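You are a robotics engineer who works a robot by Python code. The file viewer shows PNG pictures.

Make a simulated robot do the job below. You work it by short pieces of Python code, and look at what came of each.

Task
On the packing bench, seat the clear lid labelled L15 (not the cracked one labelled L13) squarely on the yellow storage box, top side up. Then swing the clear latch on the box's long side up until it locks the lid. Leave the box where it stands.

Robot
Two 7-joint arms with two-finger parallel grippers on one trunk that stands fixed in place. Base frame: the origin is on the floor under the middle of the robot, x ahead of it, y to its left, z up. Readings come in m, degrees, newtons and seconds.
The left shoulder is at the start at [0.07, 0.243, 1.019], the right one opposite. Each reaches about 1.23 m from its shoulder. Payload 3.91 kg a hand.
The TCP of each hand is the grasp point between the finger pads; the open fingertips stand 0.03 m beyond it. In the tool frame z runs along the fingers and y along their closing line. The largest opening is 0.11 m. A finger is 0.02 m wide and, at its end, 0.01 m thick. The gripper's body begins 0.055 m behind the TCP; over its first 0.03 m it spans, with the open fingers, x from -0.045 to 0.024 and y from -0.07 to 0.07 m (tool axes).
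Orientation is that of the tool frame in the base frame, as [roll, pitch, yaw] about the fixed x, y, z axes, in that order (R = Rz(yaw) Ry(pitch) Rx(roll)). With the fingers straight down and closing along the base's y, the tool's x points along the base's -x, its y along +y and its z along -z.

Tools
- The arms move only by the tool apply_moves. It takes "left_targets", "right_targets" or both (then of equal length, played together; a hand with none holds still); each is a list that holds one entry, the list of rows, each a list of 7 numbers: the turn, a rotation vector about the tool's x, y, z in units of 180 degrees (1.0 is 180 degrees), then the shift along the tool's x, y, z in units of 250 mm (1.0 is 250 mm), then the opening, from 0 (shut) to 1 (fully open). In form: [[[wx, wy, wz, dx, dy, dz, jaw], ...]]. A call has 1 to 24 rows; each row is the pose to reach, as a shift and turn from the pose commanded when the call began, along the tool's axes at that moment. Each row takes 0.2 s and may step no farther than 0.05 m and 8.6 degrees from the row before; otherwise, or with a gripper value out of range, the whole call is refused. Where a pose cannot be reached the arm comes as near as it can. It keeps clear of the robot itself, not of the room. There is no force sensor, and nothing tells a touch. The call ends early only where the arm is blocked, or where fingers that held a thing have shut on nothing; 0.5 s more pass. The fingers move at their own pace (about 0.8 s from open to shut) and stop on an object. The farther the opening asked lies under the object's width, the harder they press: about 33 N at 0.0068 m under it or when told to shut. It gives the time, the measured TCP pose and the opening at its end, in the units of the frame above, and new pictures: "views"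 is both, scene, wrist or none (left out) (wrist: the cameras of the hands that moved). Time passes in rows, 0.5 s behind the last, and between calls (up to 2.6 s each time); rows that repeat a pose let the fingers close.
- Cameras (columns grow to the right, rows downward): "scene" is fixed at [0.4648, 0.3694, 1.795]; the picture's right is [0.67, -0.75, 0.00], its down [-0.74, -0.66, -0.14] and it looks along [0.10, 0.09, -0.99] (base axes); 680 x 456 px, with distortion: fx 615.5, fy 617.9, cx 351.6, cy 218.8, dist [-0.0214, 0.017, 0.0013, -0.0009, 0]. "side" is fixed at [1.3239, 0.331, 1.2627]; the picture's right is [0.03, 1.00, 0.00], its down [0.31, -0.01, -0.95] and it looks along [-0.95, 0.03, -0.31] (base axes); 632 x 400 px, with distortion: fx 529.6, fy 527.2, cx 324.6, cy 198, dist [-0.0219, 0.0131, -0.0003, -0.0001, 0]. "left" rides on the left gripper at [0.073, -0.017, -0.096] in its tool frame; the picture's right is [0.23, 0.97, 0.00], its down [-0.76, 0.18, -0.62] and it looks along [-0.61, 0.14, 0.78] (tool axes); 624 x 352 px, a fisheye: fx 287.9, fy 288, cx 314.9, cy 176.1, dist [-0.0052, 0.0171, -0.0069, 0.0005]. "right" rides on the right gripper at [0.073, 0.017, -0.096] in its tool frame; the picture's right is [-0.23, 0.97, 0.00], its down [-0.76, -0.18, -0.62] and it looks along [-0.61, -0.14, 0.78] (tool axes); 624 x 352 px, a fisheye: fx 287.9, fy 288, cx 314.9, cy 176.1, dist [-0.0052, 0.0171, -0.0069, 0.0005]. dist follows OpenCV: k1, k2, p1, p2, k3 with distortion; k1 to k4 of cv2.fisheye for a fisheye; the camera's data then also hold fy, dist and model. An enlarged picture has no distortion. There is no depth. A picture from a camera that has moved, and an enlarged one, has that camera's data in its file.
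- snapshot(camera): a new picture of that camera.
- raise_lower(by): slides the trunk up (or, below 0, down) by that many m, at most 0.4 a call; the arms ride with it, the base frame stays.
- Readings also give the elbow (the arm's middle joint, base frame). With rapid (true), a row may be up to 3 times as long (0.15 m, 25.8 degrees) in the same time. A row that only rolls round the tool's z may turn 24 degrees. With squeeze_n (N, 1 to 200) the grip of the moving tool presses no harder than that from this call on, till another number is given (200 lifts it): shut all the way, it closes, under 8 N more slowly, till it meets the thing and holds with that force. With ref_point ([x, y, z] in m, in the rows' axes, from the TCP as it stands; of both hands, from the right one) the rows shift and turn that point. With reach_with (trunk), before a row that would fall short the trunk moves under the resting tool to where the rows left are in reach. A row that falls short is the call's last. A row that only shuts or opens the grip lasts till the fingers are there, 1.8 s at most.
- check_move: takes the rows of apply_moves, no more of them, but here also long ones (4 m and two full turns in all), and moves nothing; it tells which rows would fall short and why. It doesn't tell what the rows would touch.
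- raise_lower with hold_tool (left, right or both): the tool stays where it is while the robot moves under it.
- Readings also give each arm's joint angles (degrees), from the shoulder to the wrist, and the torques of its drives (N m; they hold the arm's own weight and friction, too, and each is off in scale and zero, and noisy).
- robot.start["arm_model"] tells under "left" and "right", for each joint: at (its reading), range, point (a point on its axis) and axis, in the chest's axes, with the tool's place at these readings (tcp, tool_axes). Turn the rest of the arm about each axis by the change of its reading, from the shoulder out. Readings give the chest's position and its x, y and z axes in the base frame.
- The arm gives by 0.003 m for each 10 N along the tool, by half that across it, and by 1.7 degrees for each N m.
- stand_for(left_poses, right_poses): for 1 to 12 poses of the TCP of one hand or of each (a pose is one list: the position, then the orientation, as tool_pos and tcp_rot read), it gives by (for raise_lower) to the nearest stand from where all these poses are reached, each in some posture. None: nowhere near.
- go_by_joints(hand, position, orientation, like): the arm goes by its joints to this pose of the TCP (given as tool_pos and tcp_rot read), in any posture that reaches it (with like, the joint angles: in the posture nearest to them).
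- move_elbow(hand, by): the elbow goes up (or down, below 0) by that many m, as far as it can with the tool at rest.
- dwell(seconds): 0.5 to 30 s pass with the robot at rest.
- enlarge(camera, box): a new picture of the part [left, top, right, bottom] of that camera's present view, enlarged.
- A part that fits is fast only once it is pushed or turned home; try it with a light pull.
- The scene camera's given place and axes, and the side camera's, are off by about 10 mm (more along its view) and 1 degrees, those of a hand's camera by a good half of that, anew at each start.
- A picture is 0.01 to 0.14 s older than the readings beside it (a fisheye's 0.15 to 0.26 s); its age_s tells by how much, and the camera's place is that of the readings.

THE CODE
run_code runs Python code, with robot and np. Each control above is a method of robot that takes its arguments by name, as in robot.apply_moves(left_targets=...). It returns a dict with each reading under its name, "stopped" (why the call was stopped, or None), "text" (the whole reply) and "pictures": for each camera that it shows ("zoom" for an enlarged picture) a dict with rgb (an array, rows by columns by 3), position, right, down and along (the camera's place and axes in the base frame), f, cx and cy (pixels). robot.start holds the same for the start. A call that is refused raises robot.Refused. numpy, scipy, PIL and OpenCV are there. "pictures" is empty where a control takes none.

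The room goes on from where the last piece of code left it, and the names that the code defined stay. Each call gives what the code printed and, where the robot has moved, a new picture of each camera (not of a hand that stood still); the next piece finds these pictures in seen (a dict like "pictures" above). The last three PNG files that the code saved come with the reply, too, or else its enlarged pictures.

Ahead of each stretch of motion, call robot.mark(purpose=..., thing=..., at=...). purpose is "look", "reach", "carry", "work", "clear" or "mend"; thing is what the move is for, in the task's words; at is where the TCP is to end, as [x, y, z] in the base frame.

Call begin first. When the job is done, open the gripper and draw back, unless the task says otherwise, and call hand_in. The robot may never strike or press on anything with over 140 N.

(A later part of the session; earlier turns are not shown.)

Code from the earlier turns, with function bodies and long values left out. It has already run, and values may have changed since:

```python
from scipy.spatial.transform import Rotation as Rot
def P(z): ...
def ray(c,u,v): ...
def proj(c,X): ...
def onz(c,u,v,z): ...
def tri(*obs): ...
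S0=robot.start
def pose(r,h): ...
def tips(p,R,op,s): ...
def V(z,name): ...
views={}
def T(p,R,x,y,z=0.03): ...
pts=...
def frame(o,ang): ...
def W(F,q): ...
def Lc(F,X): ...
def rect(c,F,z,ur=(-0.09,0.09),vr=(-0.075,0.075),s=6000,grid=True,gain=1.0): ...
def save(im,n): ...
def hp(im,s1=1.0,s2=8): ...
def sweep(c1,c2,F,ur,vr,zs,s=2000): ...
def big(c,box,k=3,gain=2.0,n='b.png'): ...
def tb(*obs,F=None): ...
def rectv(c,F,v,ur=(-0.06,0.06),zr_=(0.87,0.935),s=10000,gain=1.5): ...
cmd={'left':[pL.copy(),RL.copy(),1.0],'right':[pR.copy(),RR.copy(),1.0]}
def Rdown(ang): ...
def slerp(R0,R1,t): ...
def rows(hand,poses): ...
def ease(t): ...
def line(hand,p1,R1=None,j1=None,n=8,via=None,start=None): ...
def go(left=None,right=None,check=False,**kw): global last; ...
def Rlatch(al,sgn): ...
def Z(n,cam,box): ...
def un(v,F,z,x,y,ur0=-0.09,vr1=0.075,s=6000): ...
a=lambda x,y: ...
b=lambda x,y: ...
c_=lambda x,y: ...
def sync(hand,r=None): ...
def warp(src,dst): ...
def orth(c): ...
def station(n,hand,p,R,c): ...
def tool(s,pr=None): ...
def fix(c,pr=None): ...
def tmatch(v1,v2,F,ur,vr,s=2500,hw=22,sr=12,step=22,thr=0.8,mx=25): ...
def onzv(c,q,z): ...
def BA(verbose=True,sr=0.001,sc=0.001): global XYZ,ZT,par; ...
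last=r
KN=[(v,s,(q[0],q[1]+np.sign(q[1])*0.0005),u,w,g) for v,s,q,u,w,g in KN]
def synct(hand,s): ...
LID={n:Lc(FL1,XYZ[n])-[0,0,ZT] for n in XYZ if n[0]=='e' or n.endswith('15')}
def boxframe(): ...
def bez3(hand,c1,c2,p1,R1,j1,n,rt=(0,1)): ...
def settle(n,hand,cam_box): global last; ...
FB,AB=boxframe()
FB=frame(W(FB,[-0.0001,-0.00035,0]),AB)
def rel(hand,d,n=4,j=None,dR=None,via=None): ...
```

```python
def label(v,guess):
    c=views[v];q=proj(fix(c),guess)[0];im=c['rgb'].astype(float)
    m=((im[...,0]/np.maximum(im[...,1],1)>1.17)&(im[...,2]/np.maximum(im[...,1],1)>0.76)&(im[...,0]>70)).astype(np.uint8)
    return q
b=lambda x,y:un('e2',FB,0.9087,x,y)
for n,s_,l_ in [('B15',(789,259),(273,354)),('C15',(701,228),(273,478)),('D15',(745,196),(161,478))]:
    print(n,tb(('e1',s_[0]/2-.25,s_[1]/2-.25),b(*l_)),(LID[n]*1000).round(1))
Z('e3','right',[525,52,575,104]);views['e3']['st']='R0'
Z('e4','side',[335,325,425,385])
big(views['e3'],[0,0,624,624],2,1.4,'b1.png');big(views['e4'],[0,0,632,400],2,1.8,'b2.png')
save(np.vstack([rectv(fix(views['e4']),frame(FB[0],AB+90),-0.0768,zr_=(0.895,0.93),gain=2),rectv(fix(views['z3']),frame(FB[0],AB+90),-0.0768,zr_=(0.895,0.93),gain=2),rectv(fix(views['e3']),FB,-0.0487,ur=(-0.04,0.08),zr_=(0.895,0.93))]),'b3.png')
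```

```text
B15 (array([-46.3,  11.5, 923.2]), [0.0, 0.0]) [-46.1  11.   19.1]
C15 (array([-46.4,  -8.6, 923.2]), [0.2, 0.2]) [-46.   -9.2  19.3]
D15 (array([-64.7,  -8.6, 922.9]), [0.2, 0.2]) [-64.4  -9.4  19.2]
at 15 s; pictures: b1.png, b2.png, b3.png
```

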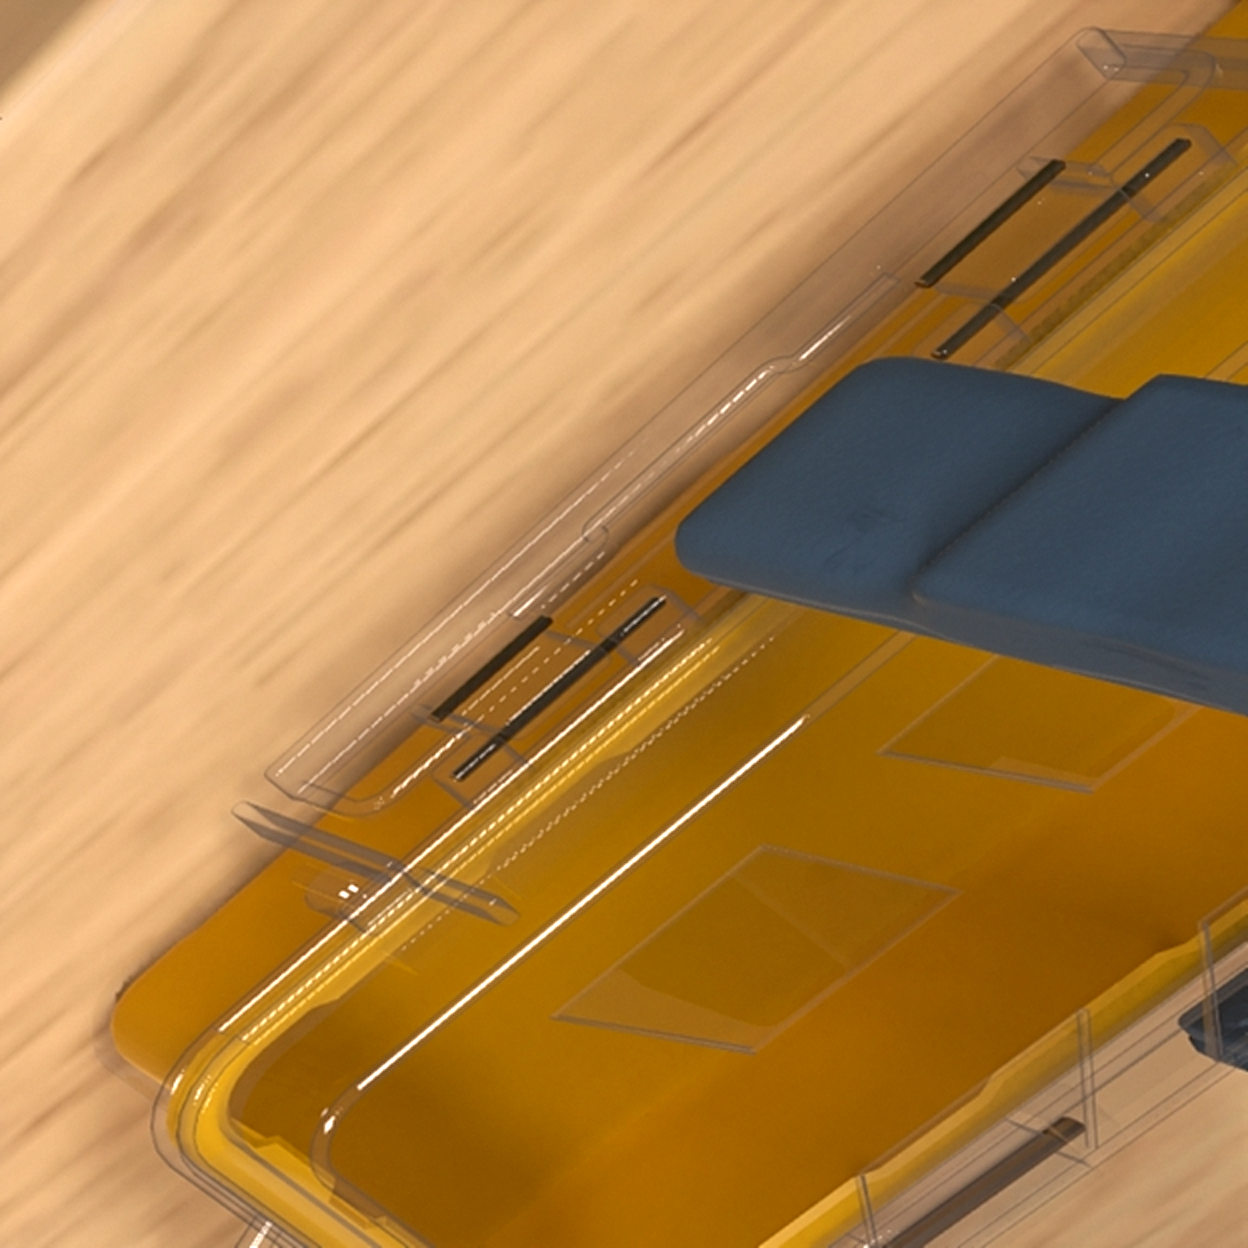

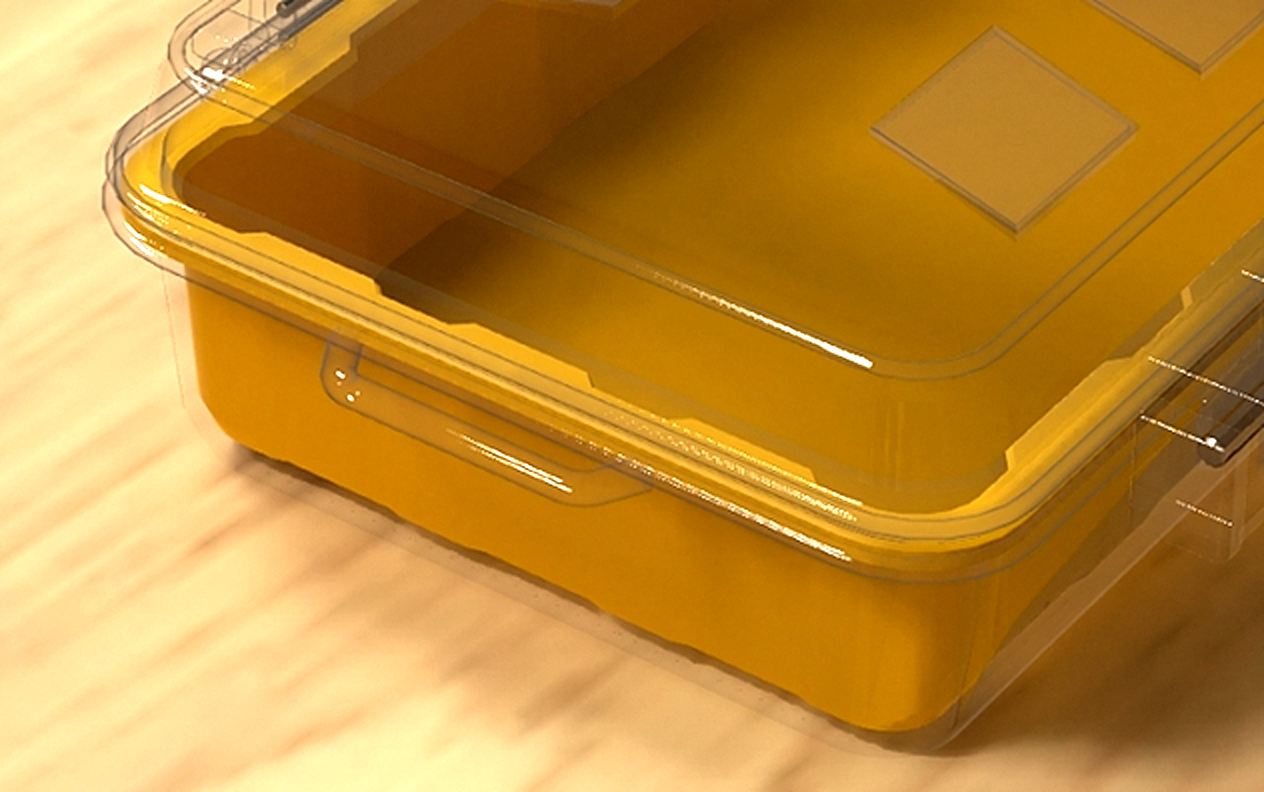

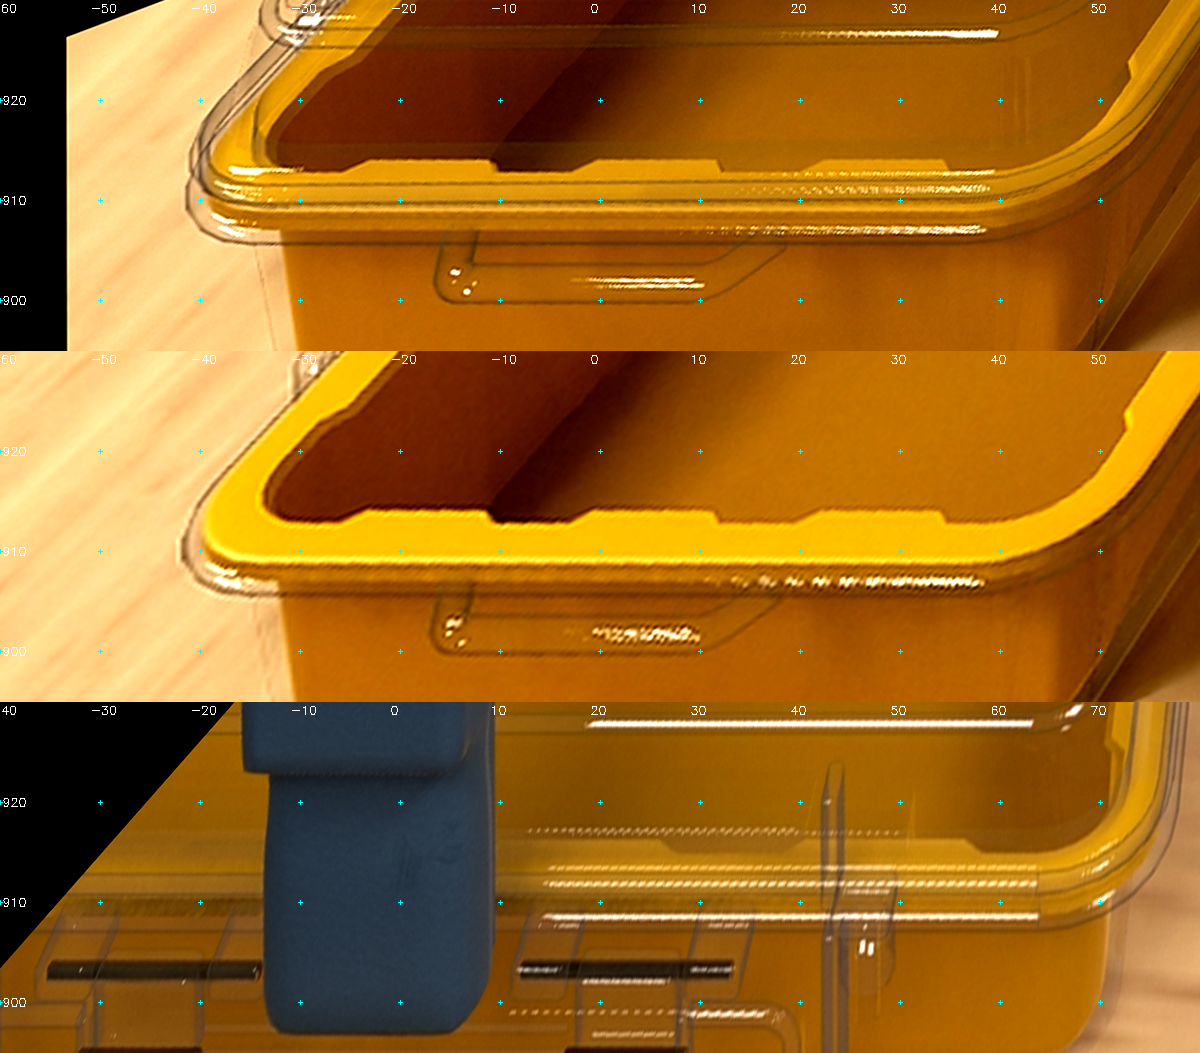

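```python
cs_=fix(V(seen['side'],'side'));cr_=V(S0['pictures']['right'],'right');cr_['st']='R0';cr_=fix(cr_)
print('wheel',onz(cr_,110,10,0.03),onz(cr_,20,45,0.1))
o,d=ray(cs_,15,192)
for x in (0.5,0.4,0.3,0.2,0.1): print(o+d*(x-o[0])/d[0])
print({n:(Lc(FB,XYZ[n])*1000).round(1).tolist() for n in ['p1','p2','p3','p4']})
Z('e5','side',[0,60,200,400])
AL=62;OP=0.05
RLa=Rlatch(AL,-1)
def tcp_for(v,z,u=0.0,R=None,op=None):
    R=RLa if R is None else R
    return W(FB,[u/1000,v/1000,z/1000])-R@np.array([0,-(op or OP)/2,0.03])
pre=tcp_for(-70,897);p0=cmd['right'][0]
pr_=bez3('right',p0+[0,0.1,0],pre-RLa[:,2]*0.09+[0,0,0.03],pre,RLa,OP/0.11,18,(0,1))
go(right=pr_,check=True)
rw=np.array(rows('right',pr_));print(np.abs(np.linalg.norm(np.diff(rw[:,:3],axis=0),axis=1)).max()*180,np.linalg.norm(np.diff(rw[:,3:6],axis=0),axis=1).max()*.25)
```

```text
wheel [ 0.3438 -0.8007  0.03  ] [ 0.1831 -1.4492  0.1   ]
[ 0.5    -0.1296  1.0226]
[ 0.4    -0.1862  0.9928]
[ 0.3    -0.2429  0.9631]
[ 0.2    -0.2995  0.9334]
[ 0.1    -0.3561  0.9036]
{'p1': [-33.8, -52.2, 905.4], 'p2': [-12.8, -52.2, 905.3], 'p3': [13.1, -52.2, 905.2], 'p4': [34.2, -52.4, 905.6]}
every row is in reach
6.076184079078208 0.034099412263329
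at 15 s; pictures: scene, side, 085_zoom.png
```

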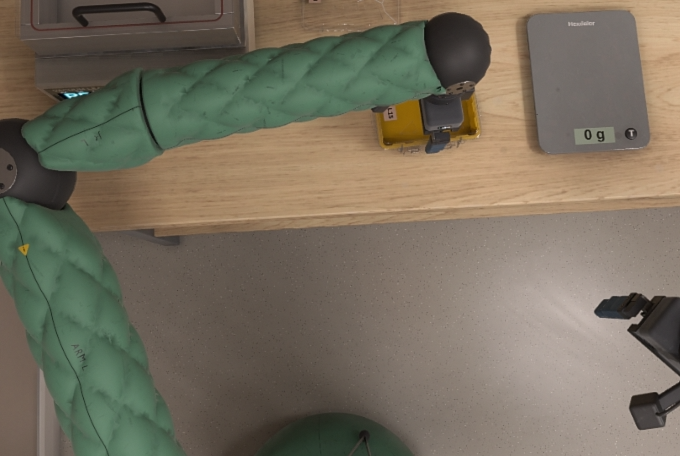

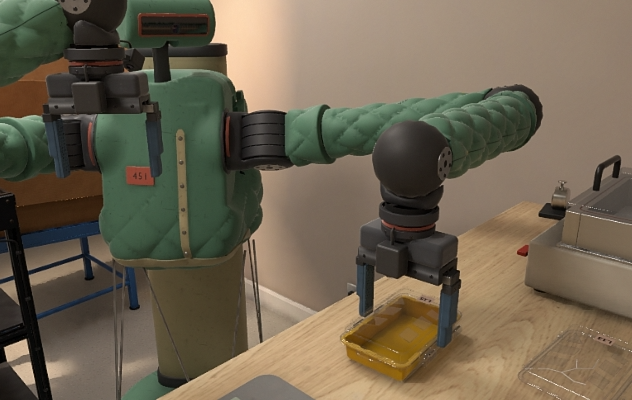

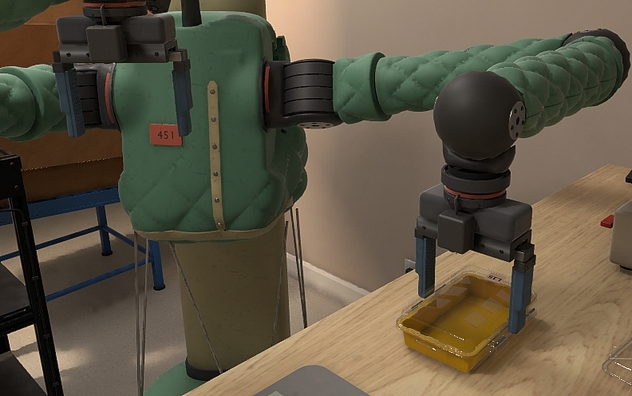

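```python
p0,R0,_=cmd['left'];print(Lc(FB,p0))
def q(dv,dz): return p0+FB[1]@np.array([0,dv,dz])/1000
robot.mark(purpose='work',thing='clear lid labelled L15: press it home and hold it on the box',at=[float(x) for x in W(FB,[0,0.008,0.9535])])
# cmd is ~2 mm under the touch pose; lid top is 17 mm above the fingertips
pl=[(q(0,1),R0,1.0),(q(0,2),R0,1.0),(q(0,4),R0,1.0),(q(0,10),R0,1.0),(q(0,18),R0,1.0),(q(1,25),R0,1.0),(q(3,29),R0,0.7),(q(5,30),R0,0.35),(q(7,29),R0,0.05),(q(8,27),R0,0.05),(q(8,24.5),R0,0.05),(q(8,22),R0,0.05),(q(8,19.5),R0,0.05),(q(8,17),R0,0.05),(q(8,15.3),R0,0.05),(q(8,14.5),R0,0.05)]
pl=[(p0,R0,1.0)]+pl[2:]
r=go(left=pl)
Z('f1','side',[330,265,480,385]);Z('f2','scene',[370,90,490,165])
save(rect(fix(views['f2']),FB,0.9087,gain=2),'b2.png')
big(views['f1'],[0,0,632,400],2,1.8,'b3.png');
```

```text
[0.0012 0.001  0.934 ]
left pos [0.7394 0.457  0.9534] err mm [-0.5  0.5  4.9] rot err [ 0.37 -0.19 -0.15] open 0.0453 
 q [116.4, 65.4, -109.2, 103.3, 100.7, -91.9, -4.7] tau [26.92, -13.01, 13.59, -1.51, 0.1, 0.32, -0.17]
stopped None t 18.4
at 19 s; pictures: scene, left, side, b2.png, b3.png
```

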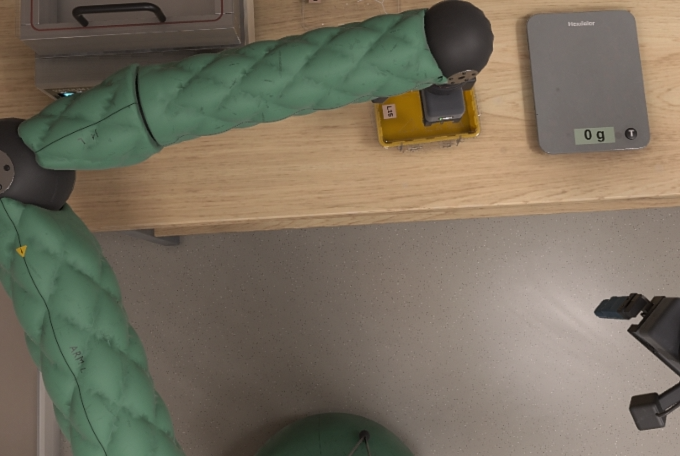

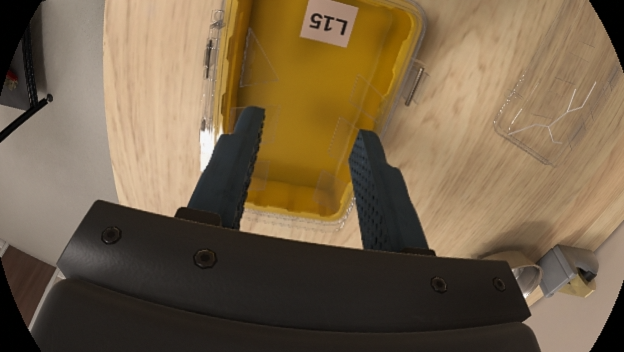

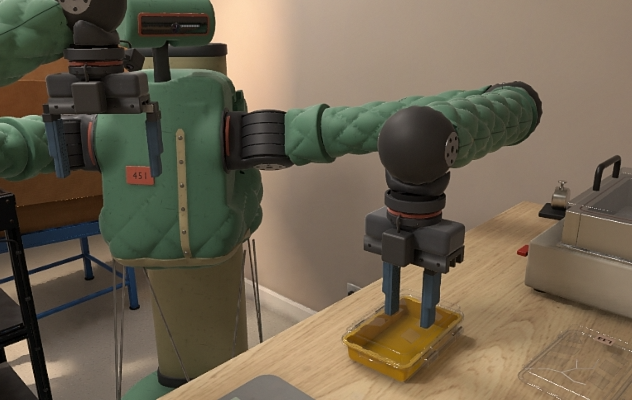

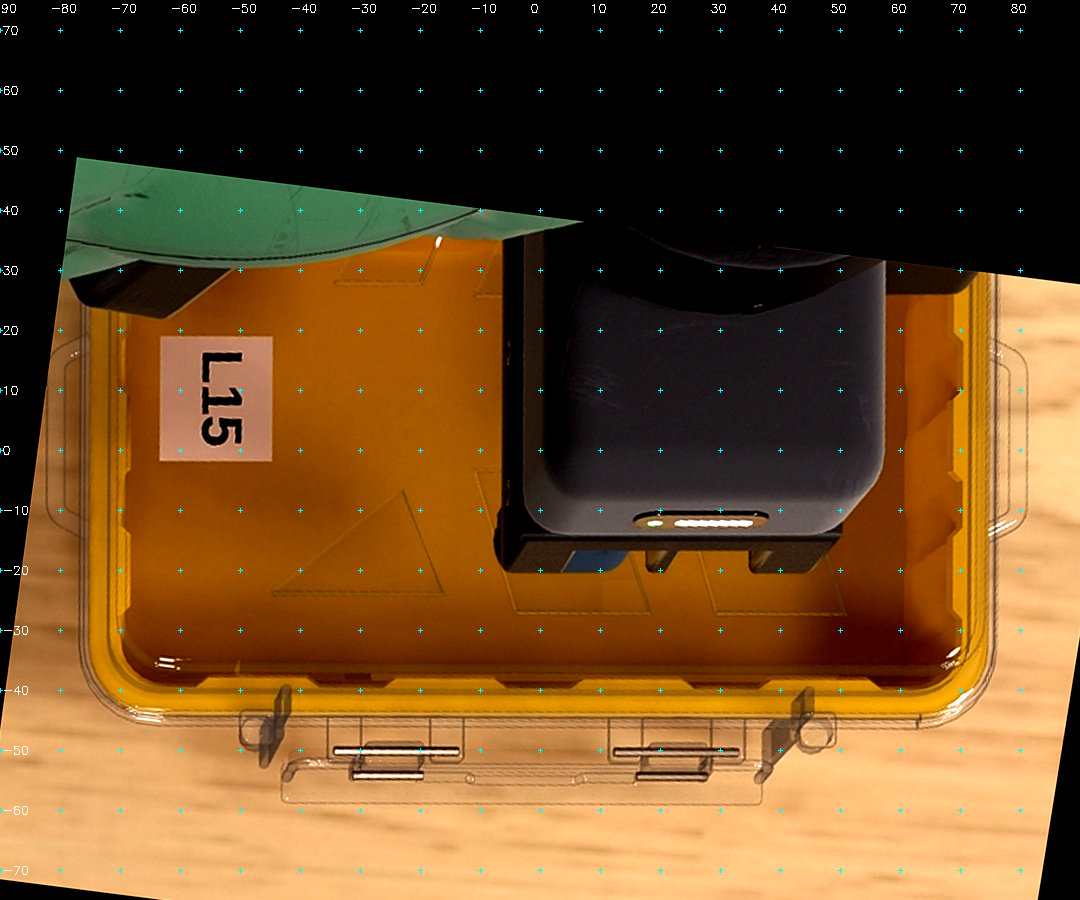

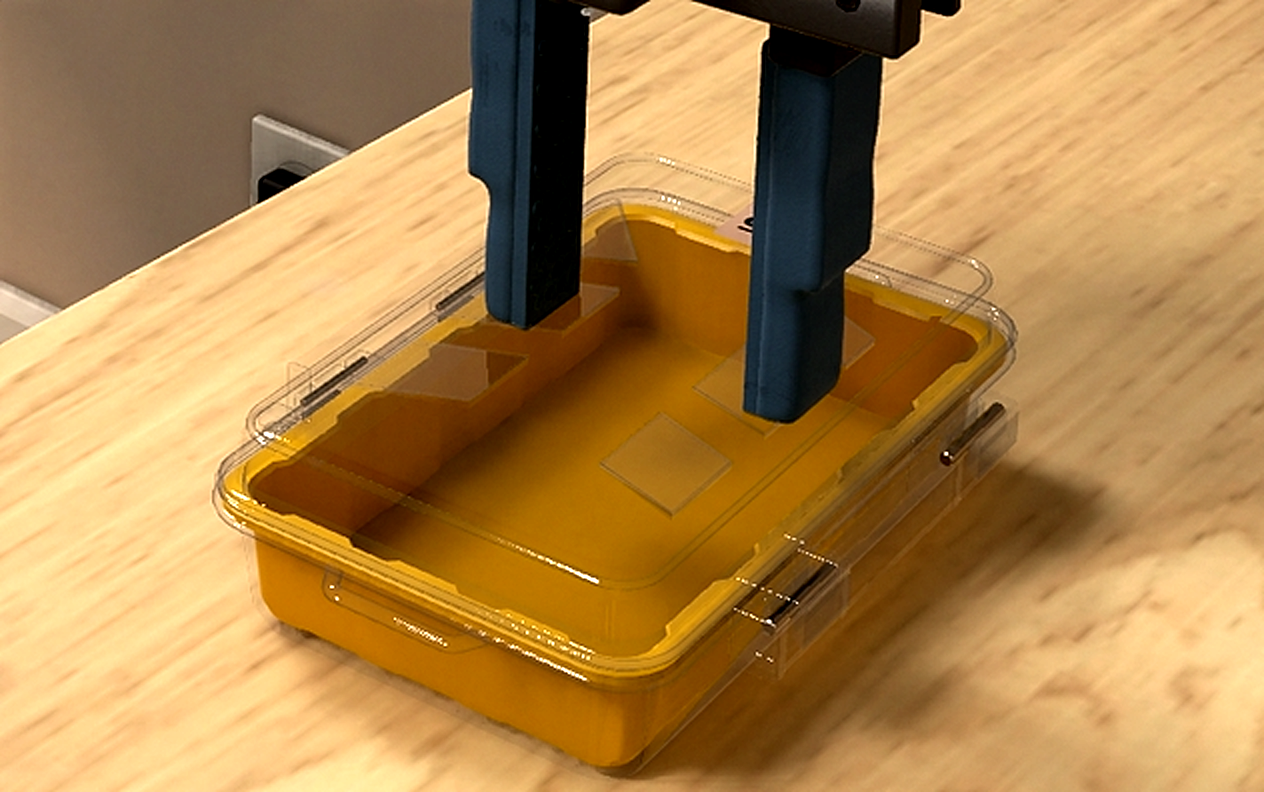

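```python
p0,R0,_=cmd['left']
robot.mark(purpose='mend',thing='clear lid labelled L15: hold it down with shut fingers',at=[float(x) for x in W(FB,[0,0.011,0.9535])])
pl=[(q(0,3.5),R0,0.412),(q(0,7),R0,0.412),(q(2,8.5),R0,0.412),(q(2,8.5),R0,0.05)]
r=go(left=pl,squeeze_n=200)
if r['left_opening']<0.012:
    r=go(left=[(q(2,6),R0,0.05),(q(2,3),R0,0.05),(q(2,1),R0,0.05),(q(2,0),R0,0.05)])
Z('g2','scene',[370,90,490,165])
save(rect(fix(views['g2']),FB,0.9087,gain=2),'b2.png')
```

```text
left pos [0.7411 0.4579 0.9575] err mm [-0.1 -0.1  0.5] rot err [ 0.2   0.23 -0.05] open 0.0048 
 q [116.5, 65.3, -108.8, 103.0, 101.1, -92.5, -4.9] tau [34.85, -14.63, 19.97, -3.22, 0.12, 0.06, -0.14]
stopped None t 20.5
left pos [0.74   0.4577 0.9533] err mm [-1.2 -0.3  4.8] rot err [ 0.21  0.09 -0.15] open 0.0049 
 q [116.0, 65.4, -108.8, 103.1, 100.8, -92.1, -4.9] tau [28.03, -13.41, 14.75, -2.22, 0.03, 0.36, -0.14]
stopped None t 21.5
at 22 s; pictures: scene, left, side, b2.png
```

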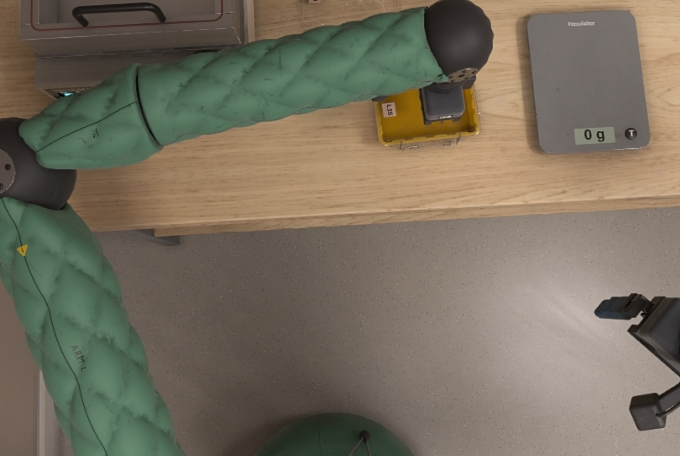

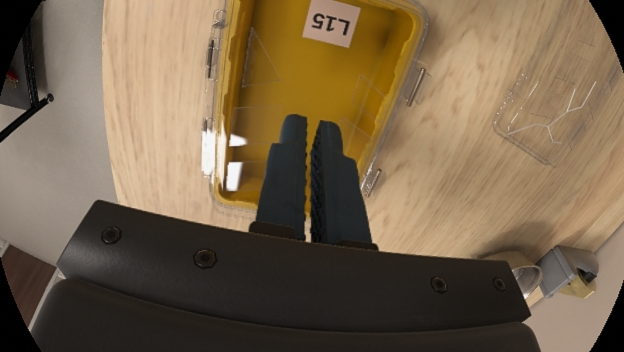

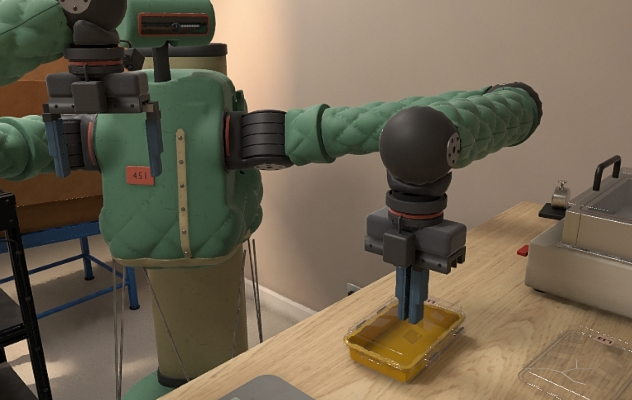

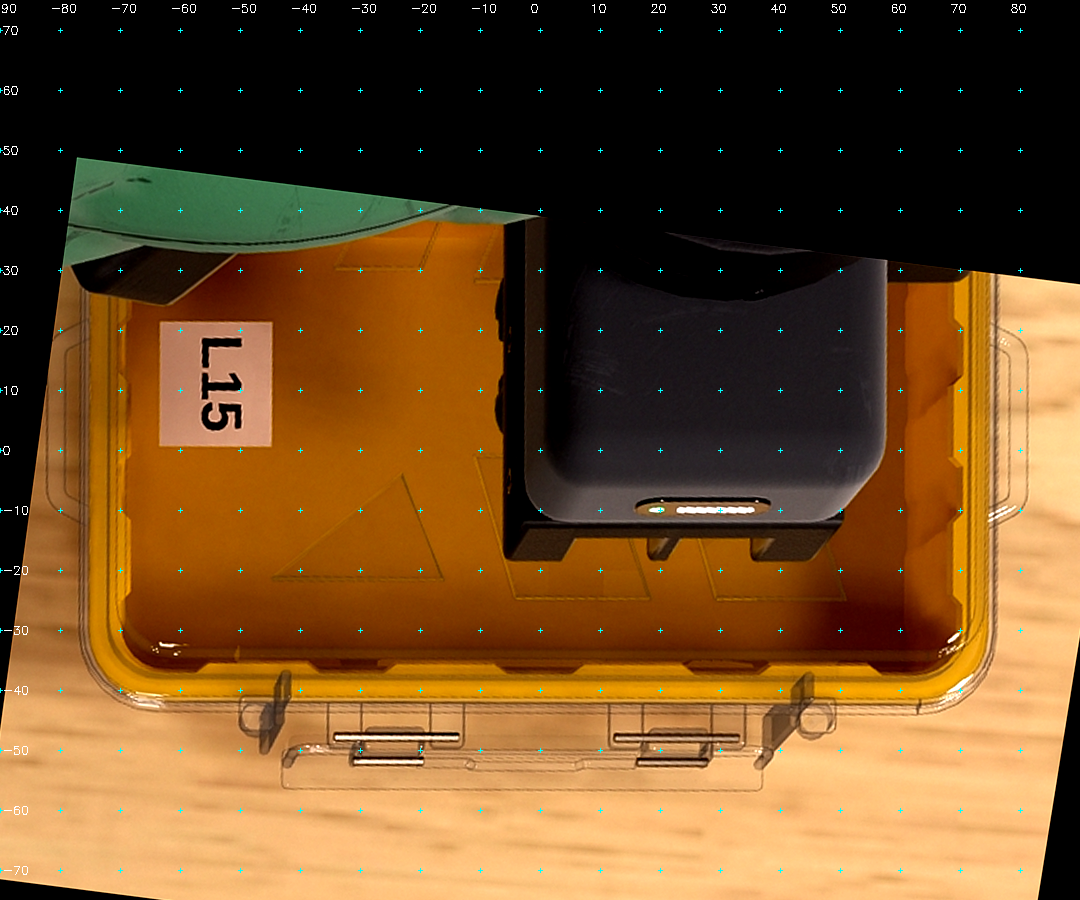

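```python
FB0=FB
FB=frame(W(FB0,[0,0.00505,0]),AB)
OP=0.046;RLa=Rlatch(AL,-1)
synct('right','R0')
pre=tcp_for(-68,894);p0=cmd['right'][0]
pr_=bez3('right',p0+[0,0.1,0],pre-RLa[:,2]*0.09+[0,0,0.03],pre,RLa,OP/0.11,17,(0,1))
c=go(right=pr_+[(tcp_for(v,z),RLa,OP/0.11) for v,z in[(-55,889.5),(-67,905),(-60,918),(-51,919)]],check=True)
if 'every row' in c['text']:
    robot.mark(purpose='reach',thing='clear latch on the long side of the box',at=[float(x) for x in tcp_for(-55,889.5)])
    r=go(right=pr_)
    settle('R1','right',[170,20,400,250])
    print(last['left_tool_pos'],last['left_joint torques'],last['right_elbow'],last['chest position'])
```

```text
every row is in reach
right pos [0.6798 0.3904 0.9276] err mm [-1.8 -0.7 -0.8] rot err [-0.01  0.14  0.06] open 0.0451 
 q [81.5, 2.9, -81.5, 103.6, -147.5, 61.5, -30.2] tau [42.8, -1.84, 21.73, 0.71, -0.72, -0.73, 0.09]
stopped None t 26.1
R1 read [ -0.8 -85.3 927.5] cam [ -0.2 -85.3 930.1] 0.0451
[0.7401, 0.4577, 0.9533] [28.8, -13.5, 14.33, -2.65, -0.24, 0.31, -0.13] [0.605, -0.234, 0.9454] [0.0093, 0.0044, 1.0161]
at 27 s; pictures: scene, right, side, 099_zoom.png
```

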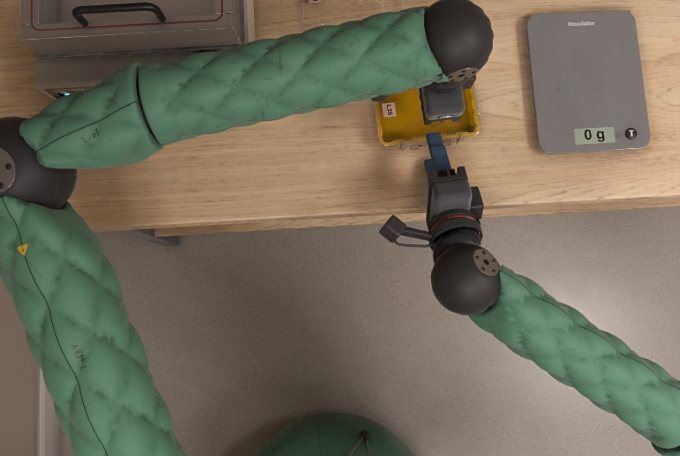

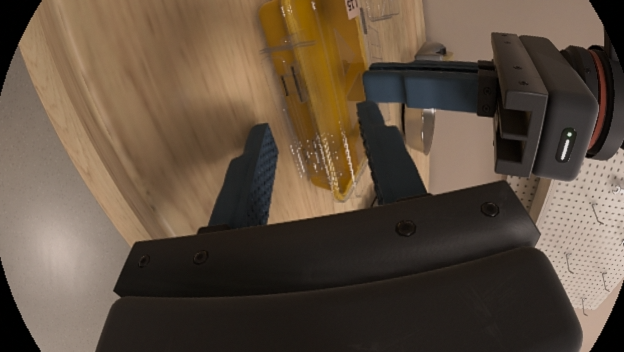

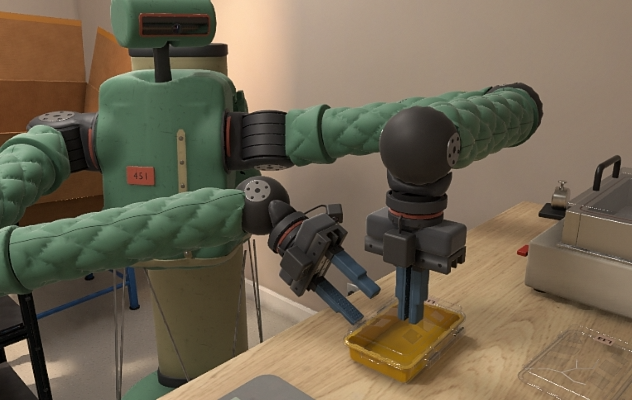

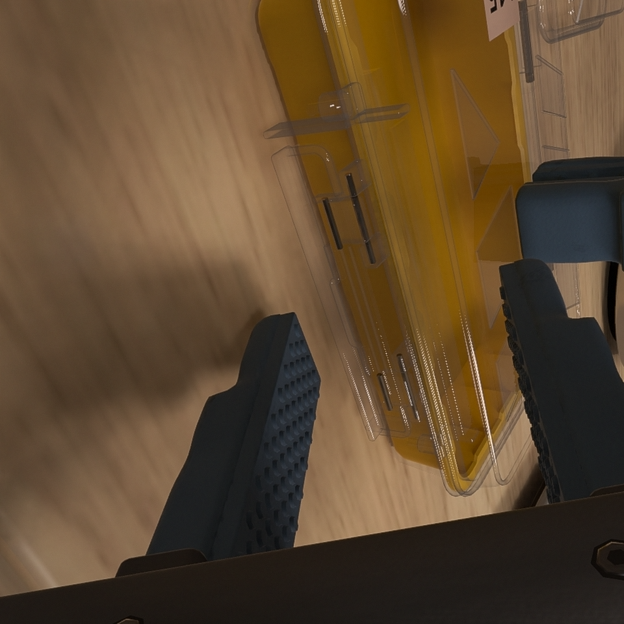

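```python
Z('h1','right',[255,35,315,100])['st']='R1';Z('h2','right',[240,110,330,190])['st']='R1';Z('h3','side',[315,275,400,340]);Z('h4','scene',[390,120,470,170])
big(views['h1'],[0,0,624,624],2,2.2,'b1.png');big(views['h2'],[0,0,624,624],2,2.0,'b2.png');big(views['h3'],[0,0,632,400],2,1.4,'b3.png');
```

```text
at 27 s; pictures: b1.png, b2.png, b3.png
```

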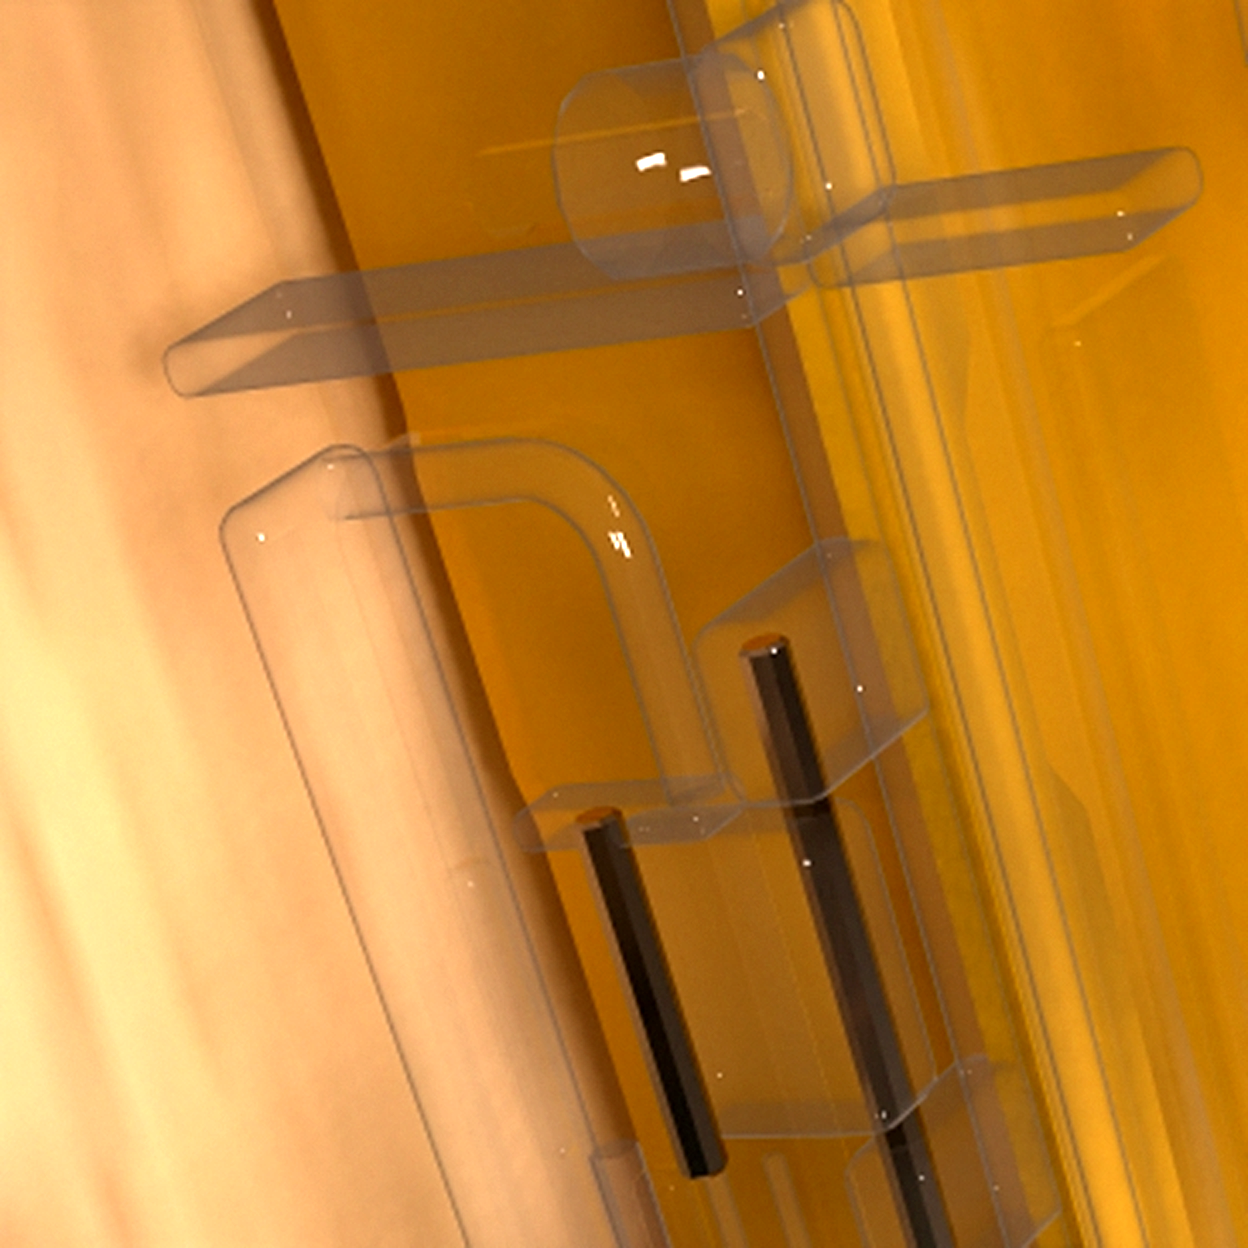

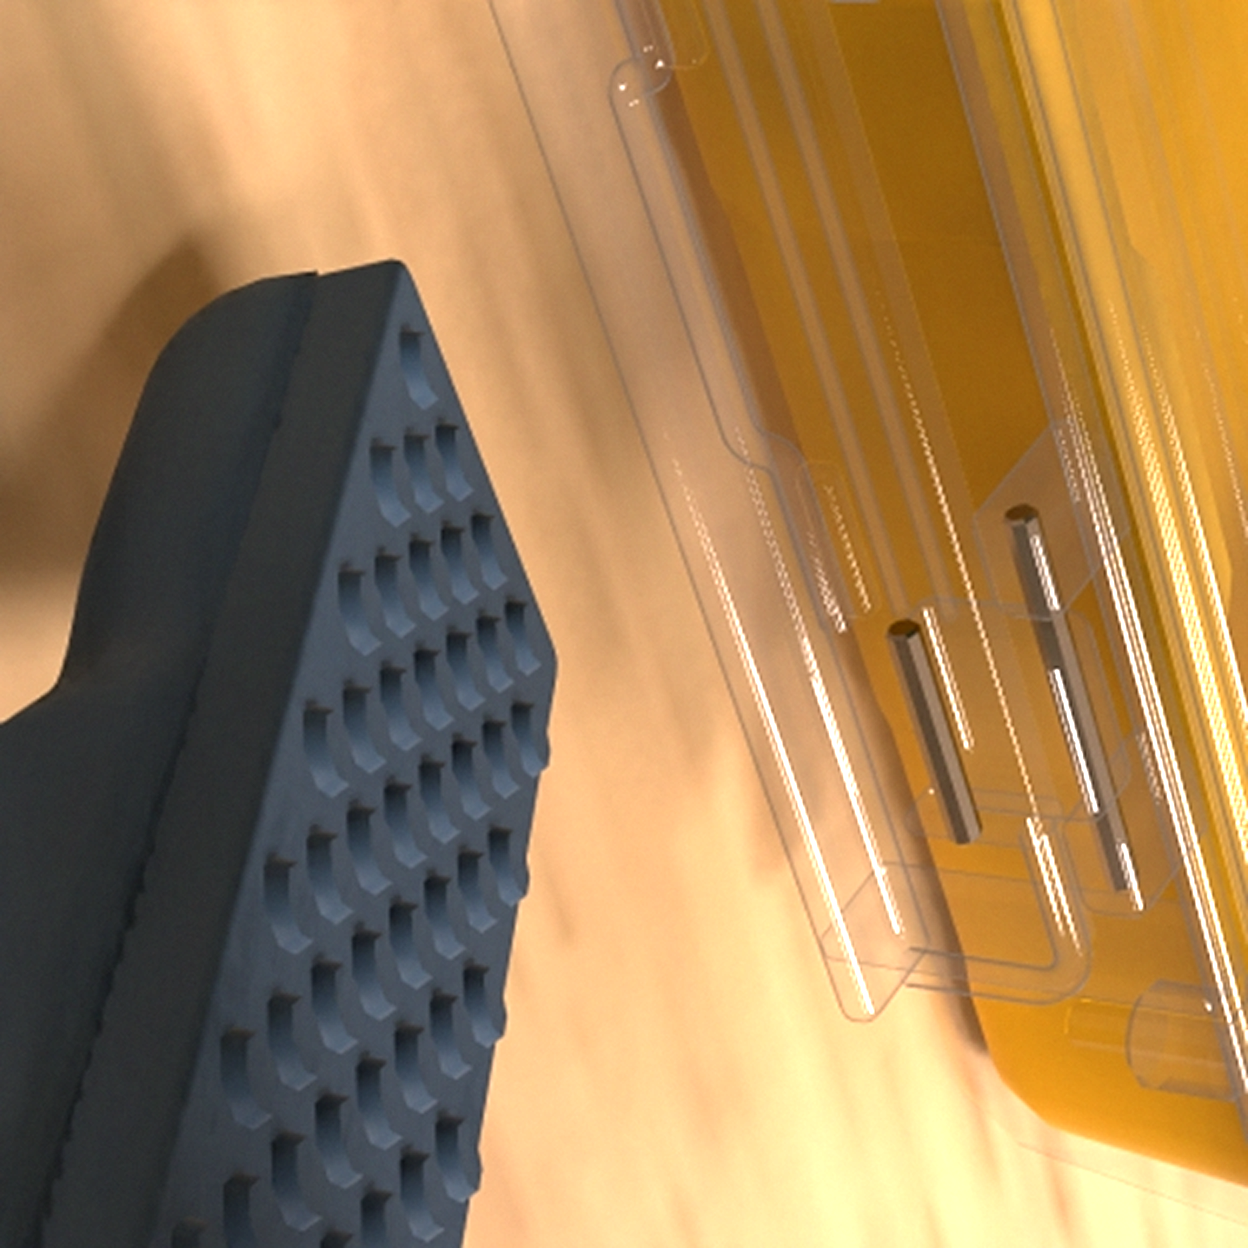

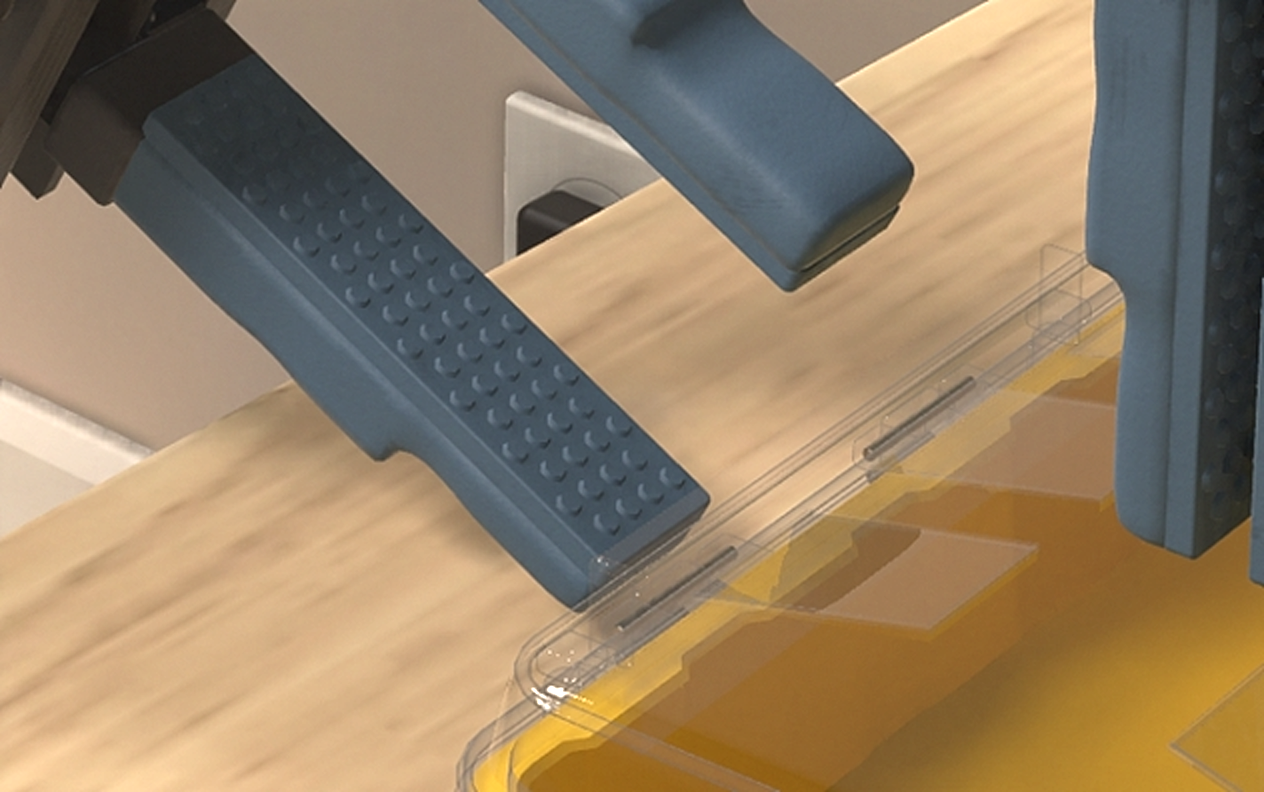

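```python
def hb(v,x,y,s=None): return (v,x/2-.25,y/2-.25)+(() if s is None else (s,))
g=lambda x,y:un('g2',FB0,0.9087,x,y)
pts['q1']=[hb('h1',765,644,3),hb('h3',973,380),g(333,737)]
pts['q2']=[('R1',372.5,262.5),hb('h3',868,454),g(460,737)]
pts['q3']=[hb('h2',1021,514,2),hb('h3',733,551),g(614,738)]
pts['q4']=[hb('h2',1133,905,2),hb('h3',622,626),g(740,738)]
pts['r1']=[hb('h1',600,817,3),g(353,761)];pts['r2']=[hb('h1',706,1167,3),g(424,761)]
pts['r3']=[hb('h2',903,629,2),g(636,762)];pts['r4']=[hb('h2',968,836,2),g(708,762)]
hh=0.0451/2+0.0005
KN+=[('h2','R1',(.0103,-hh),200.5,128,3),('h2','R1',(-.0103,-hh),279,330,3),('h3','R1',(.0103,-hh),355.5,248,2),('h3','R1',(-.0103,-hh),300,283,3),('h3','R1',(-.0103,hh),394,146.5,2)]
tmatch('z2','R1',FB,(-0.08,0.08),(-0.1,-0.05),thr=0.7,hw=14,sr=8,step=12)
BA()
print({n:(Lc(FB,XYZ[n])*1000).round(1).tolist() for n in XYZ if n[0] in 'qr'})
def tipof(p,R,op=0.0451): return (Lc(FB,[T(p,R,0,-op/2),T(p,R,0,-op/2-0.01),T(p,R,0,op/2)])*1000).round(1).tolist()
print('tip',tipof(*tool('R1')),np.degrees(FB[1].T@Rot.from_matrix(tool('R1')[1]@RLa.T).as_rotvec()))
print(tb(('h2',200.5,128),('h3',355.5,248)),tb(('h2',279,330),('h3',300,283)))
print('lip',tb(hb('h1',220,522),g(281,790)),tb(hb('h2',852,1025),g(763,790)))
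FU=frame(FB[0],AB+90)   # its u is box v, its v is box -u
save(np.hstack([rectv(fix(views['h1']),FU,0.0405,(-0.068,-0.04),(0.88,0.925),20000,2.2),rectv(fix(views['h2']),FU,-0.0405,(-0.068,-0.04),(0.88,0.925),20000,2.2)]),'b1.png')
print(Lc(FB,fix(views['h1'])['position']))
```

```text
z2 R1 12; 
ZT 0.8799363627244994
scene [-0.81 18.33 10.14] [-0.37  0.58  0.12]
side [ 0.63 -4.96  7.71] [0.61 0.13 0.18]
left [0.54 0.64 4.  ] [ 0.27  0.9  -0.06]
right [ 0.12  4.62 -5.93] [-0.41 -0.02  0.36]
L0 [-0.21 -0.71 -0.37] [0.05 0.09 0.02] | vs cam [0.2  0.99 0.45] [-0.04 -0.08 -0.08]
R0 [-0.15  0.69 -0.56] [ 0.06 -0.    0.01] | vs cam [ 0.58  1.16 -0.32] [ 0.06 -0.    0.01]
L1 [ 1.81 -0.03 -0.02] [-0.05  0.11  0.02] | vs cam [ 0.67 -0.26 -0.35] [0.07 0.05 0.  ]
L2 [ 0.89 -0.07  0.2 ] [-0.02 -0.11 -0.02] | vs cam [ 0.16 -0.   -0.22] [ 0.05 -0.07  0.09]
L3 [-0.41  0.11 -0.2 ] [ 0.16  0.03 -0.05] | vs cam [ 0.41 -0.11  0.2 ] [-0.16 -0.03  0.05]
L4 [-1.35 -0.61  0.58] [0.   0.07 0.06] | vs cam [-0.54  0.07  0.48] [-0.02 -0.05 -0.04]
L5 [-0.72 -0.09 -0.54] [0.03 0.03 0.03] | vs cam [0.72 0.09 0.54] [-0.03 -0.03 -0.03]
L6 [-0.3  -0.01 -0.34] [0.13 0.08 0.01] | vs cam [0.3  0.01 0.34] [-0.13 -0.08 -0.01]
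R1 [-0.6  -0.66  1.52] [-0.06 -0.   -0.05] | vs cam [-1.07 -0.3  -1.13] [0.   0.04 0.08]
z1 a1 0.18; z1 zi 0.14; a1 zi 0.31; z1 z4 0.11; zp zq 0.11; zp zi 0.06; zp z7 0.09; z2 z3 0.10; zk z8 0.09; zk zj 0.05; z2 z6 0.05; zp z6 0.04; z2 zl 0.17; z2 z7 0.06; zp z8 0.03; z1 a14 0.16; a1 a14 0.61; zi a14 0.25; z2 R1 0.10; res ze known [1.2 2.8]
res zf known [ 0.4 -4.1]
res zf known [-5.   4.4]
res zg known [-2.3 -3.9]
res zg known [3.4 3.3]
res zh known [-5.1 -2.3]
res zh known [-4.5  3.2]
res zc known [-4.  -1.2]
res zd known [ 4.4 -5.2]
res zd known [4.7 0.7]
res h2 known [ 0.1 -5.2]
res h2 known [4.1 8.6]
res h3 known [4.2 1.2]
res h3 known [-3.5  2.3]
res z7 p1 [1.  4.2]
res zk C13 [-3.1 -0. ]
res z8 C13 [-4.1  0.8]
res z8 D13 [-3.4 -1.1]
res h2 q4 [ 0.4 -3.6]
res h3 q4 [-3.9  0.1]
{'q1': [-33.9, -51.7, 905.6], 'q2': [-13.0, -51.8, 905.5], 'q3': [13.0, -51.8, 905.6], 'q4': [34.3, -52.3, 906.2], 'r1': [-30.0, -54.5, 899.7], 'r2': [-18.1, -54.4, 899.4], 'r3': [17.8, -54.6, 899.6], 'r4': [29.8, -54.5, 899.5]}
tip [[-0.9, -70.4, 895.0], [-0.9, -75.1, 886.2], [-0.9, -49.1, 934.8]] [-0.1396  0.061   0.0069]
(array([-10.7, -70.8, 894.4]), [0.1, 0.1]) (array([  8.8, -71.3, 894.5]), [0.7, 0.7])
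lip (array([-41. , -57.9, 891.8]), [0.0, 0.0]) (array([ 40.8, -57.6, 891.2]), [0.3, 0.3])
[-0.0738 -0.1694  0.9928]
at 27 s; pictures: b1.png
```

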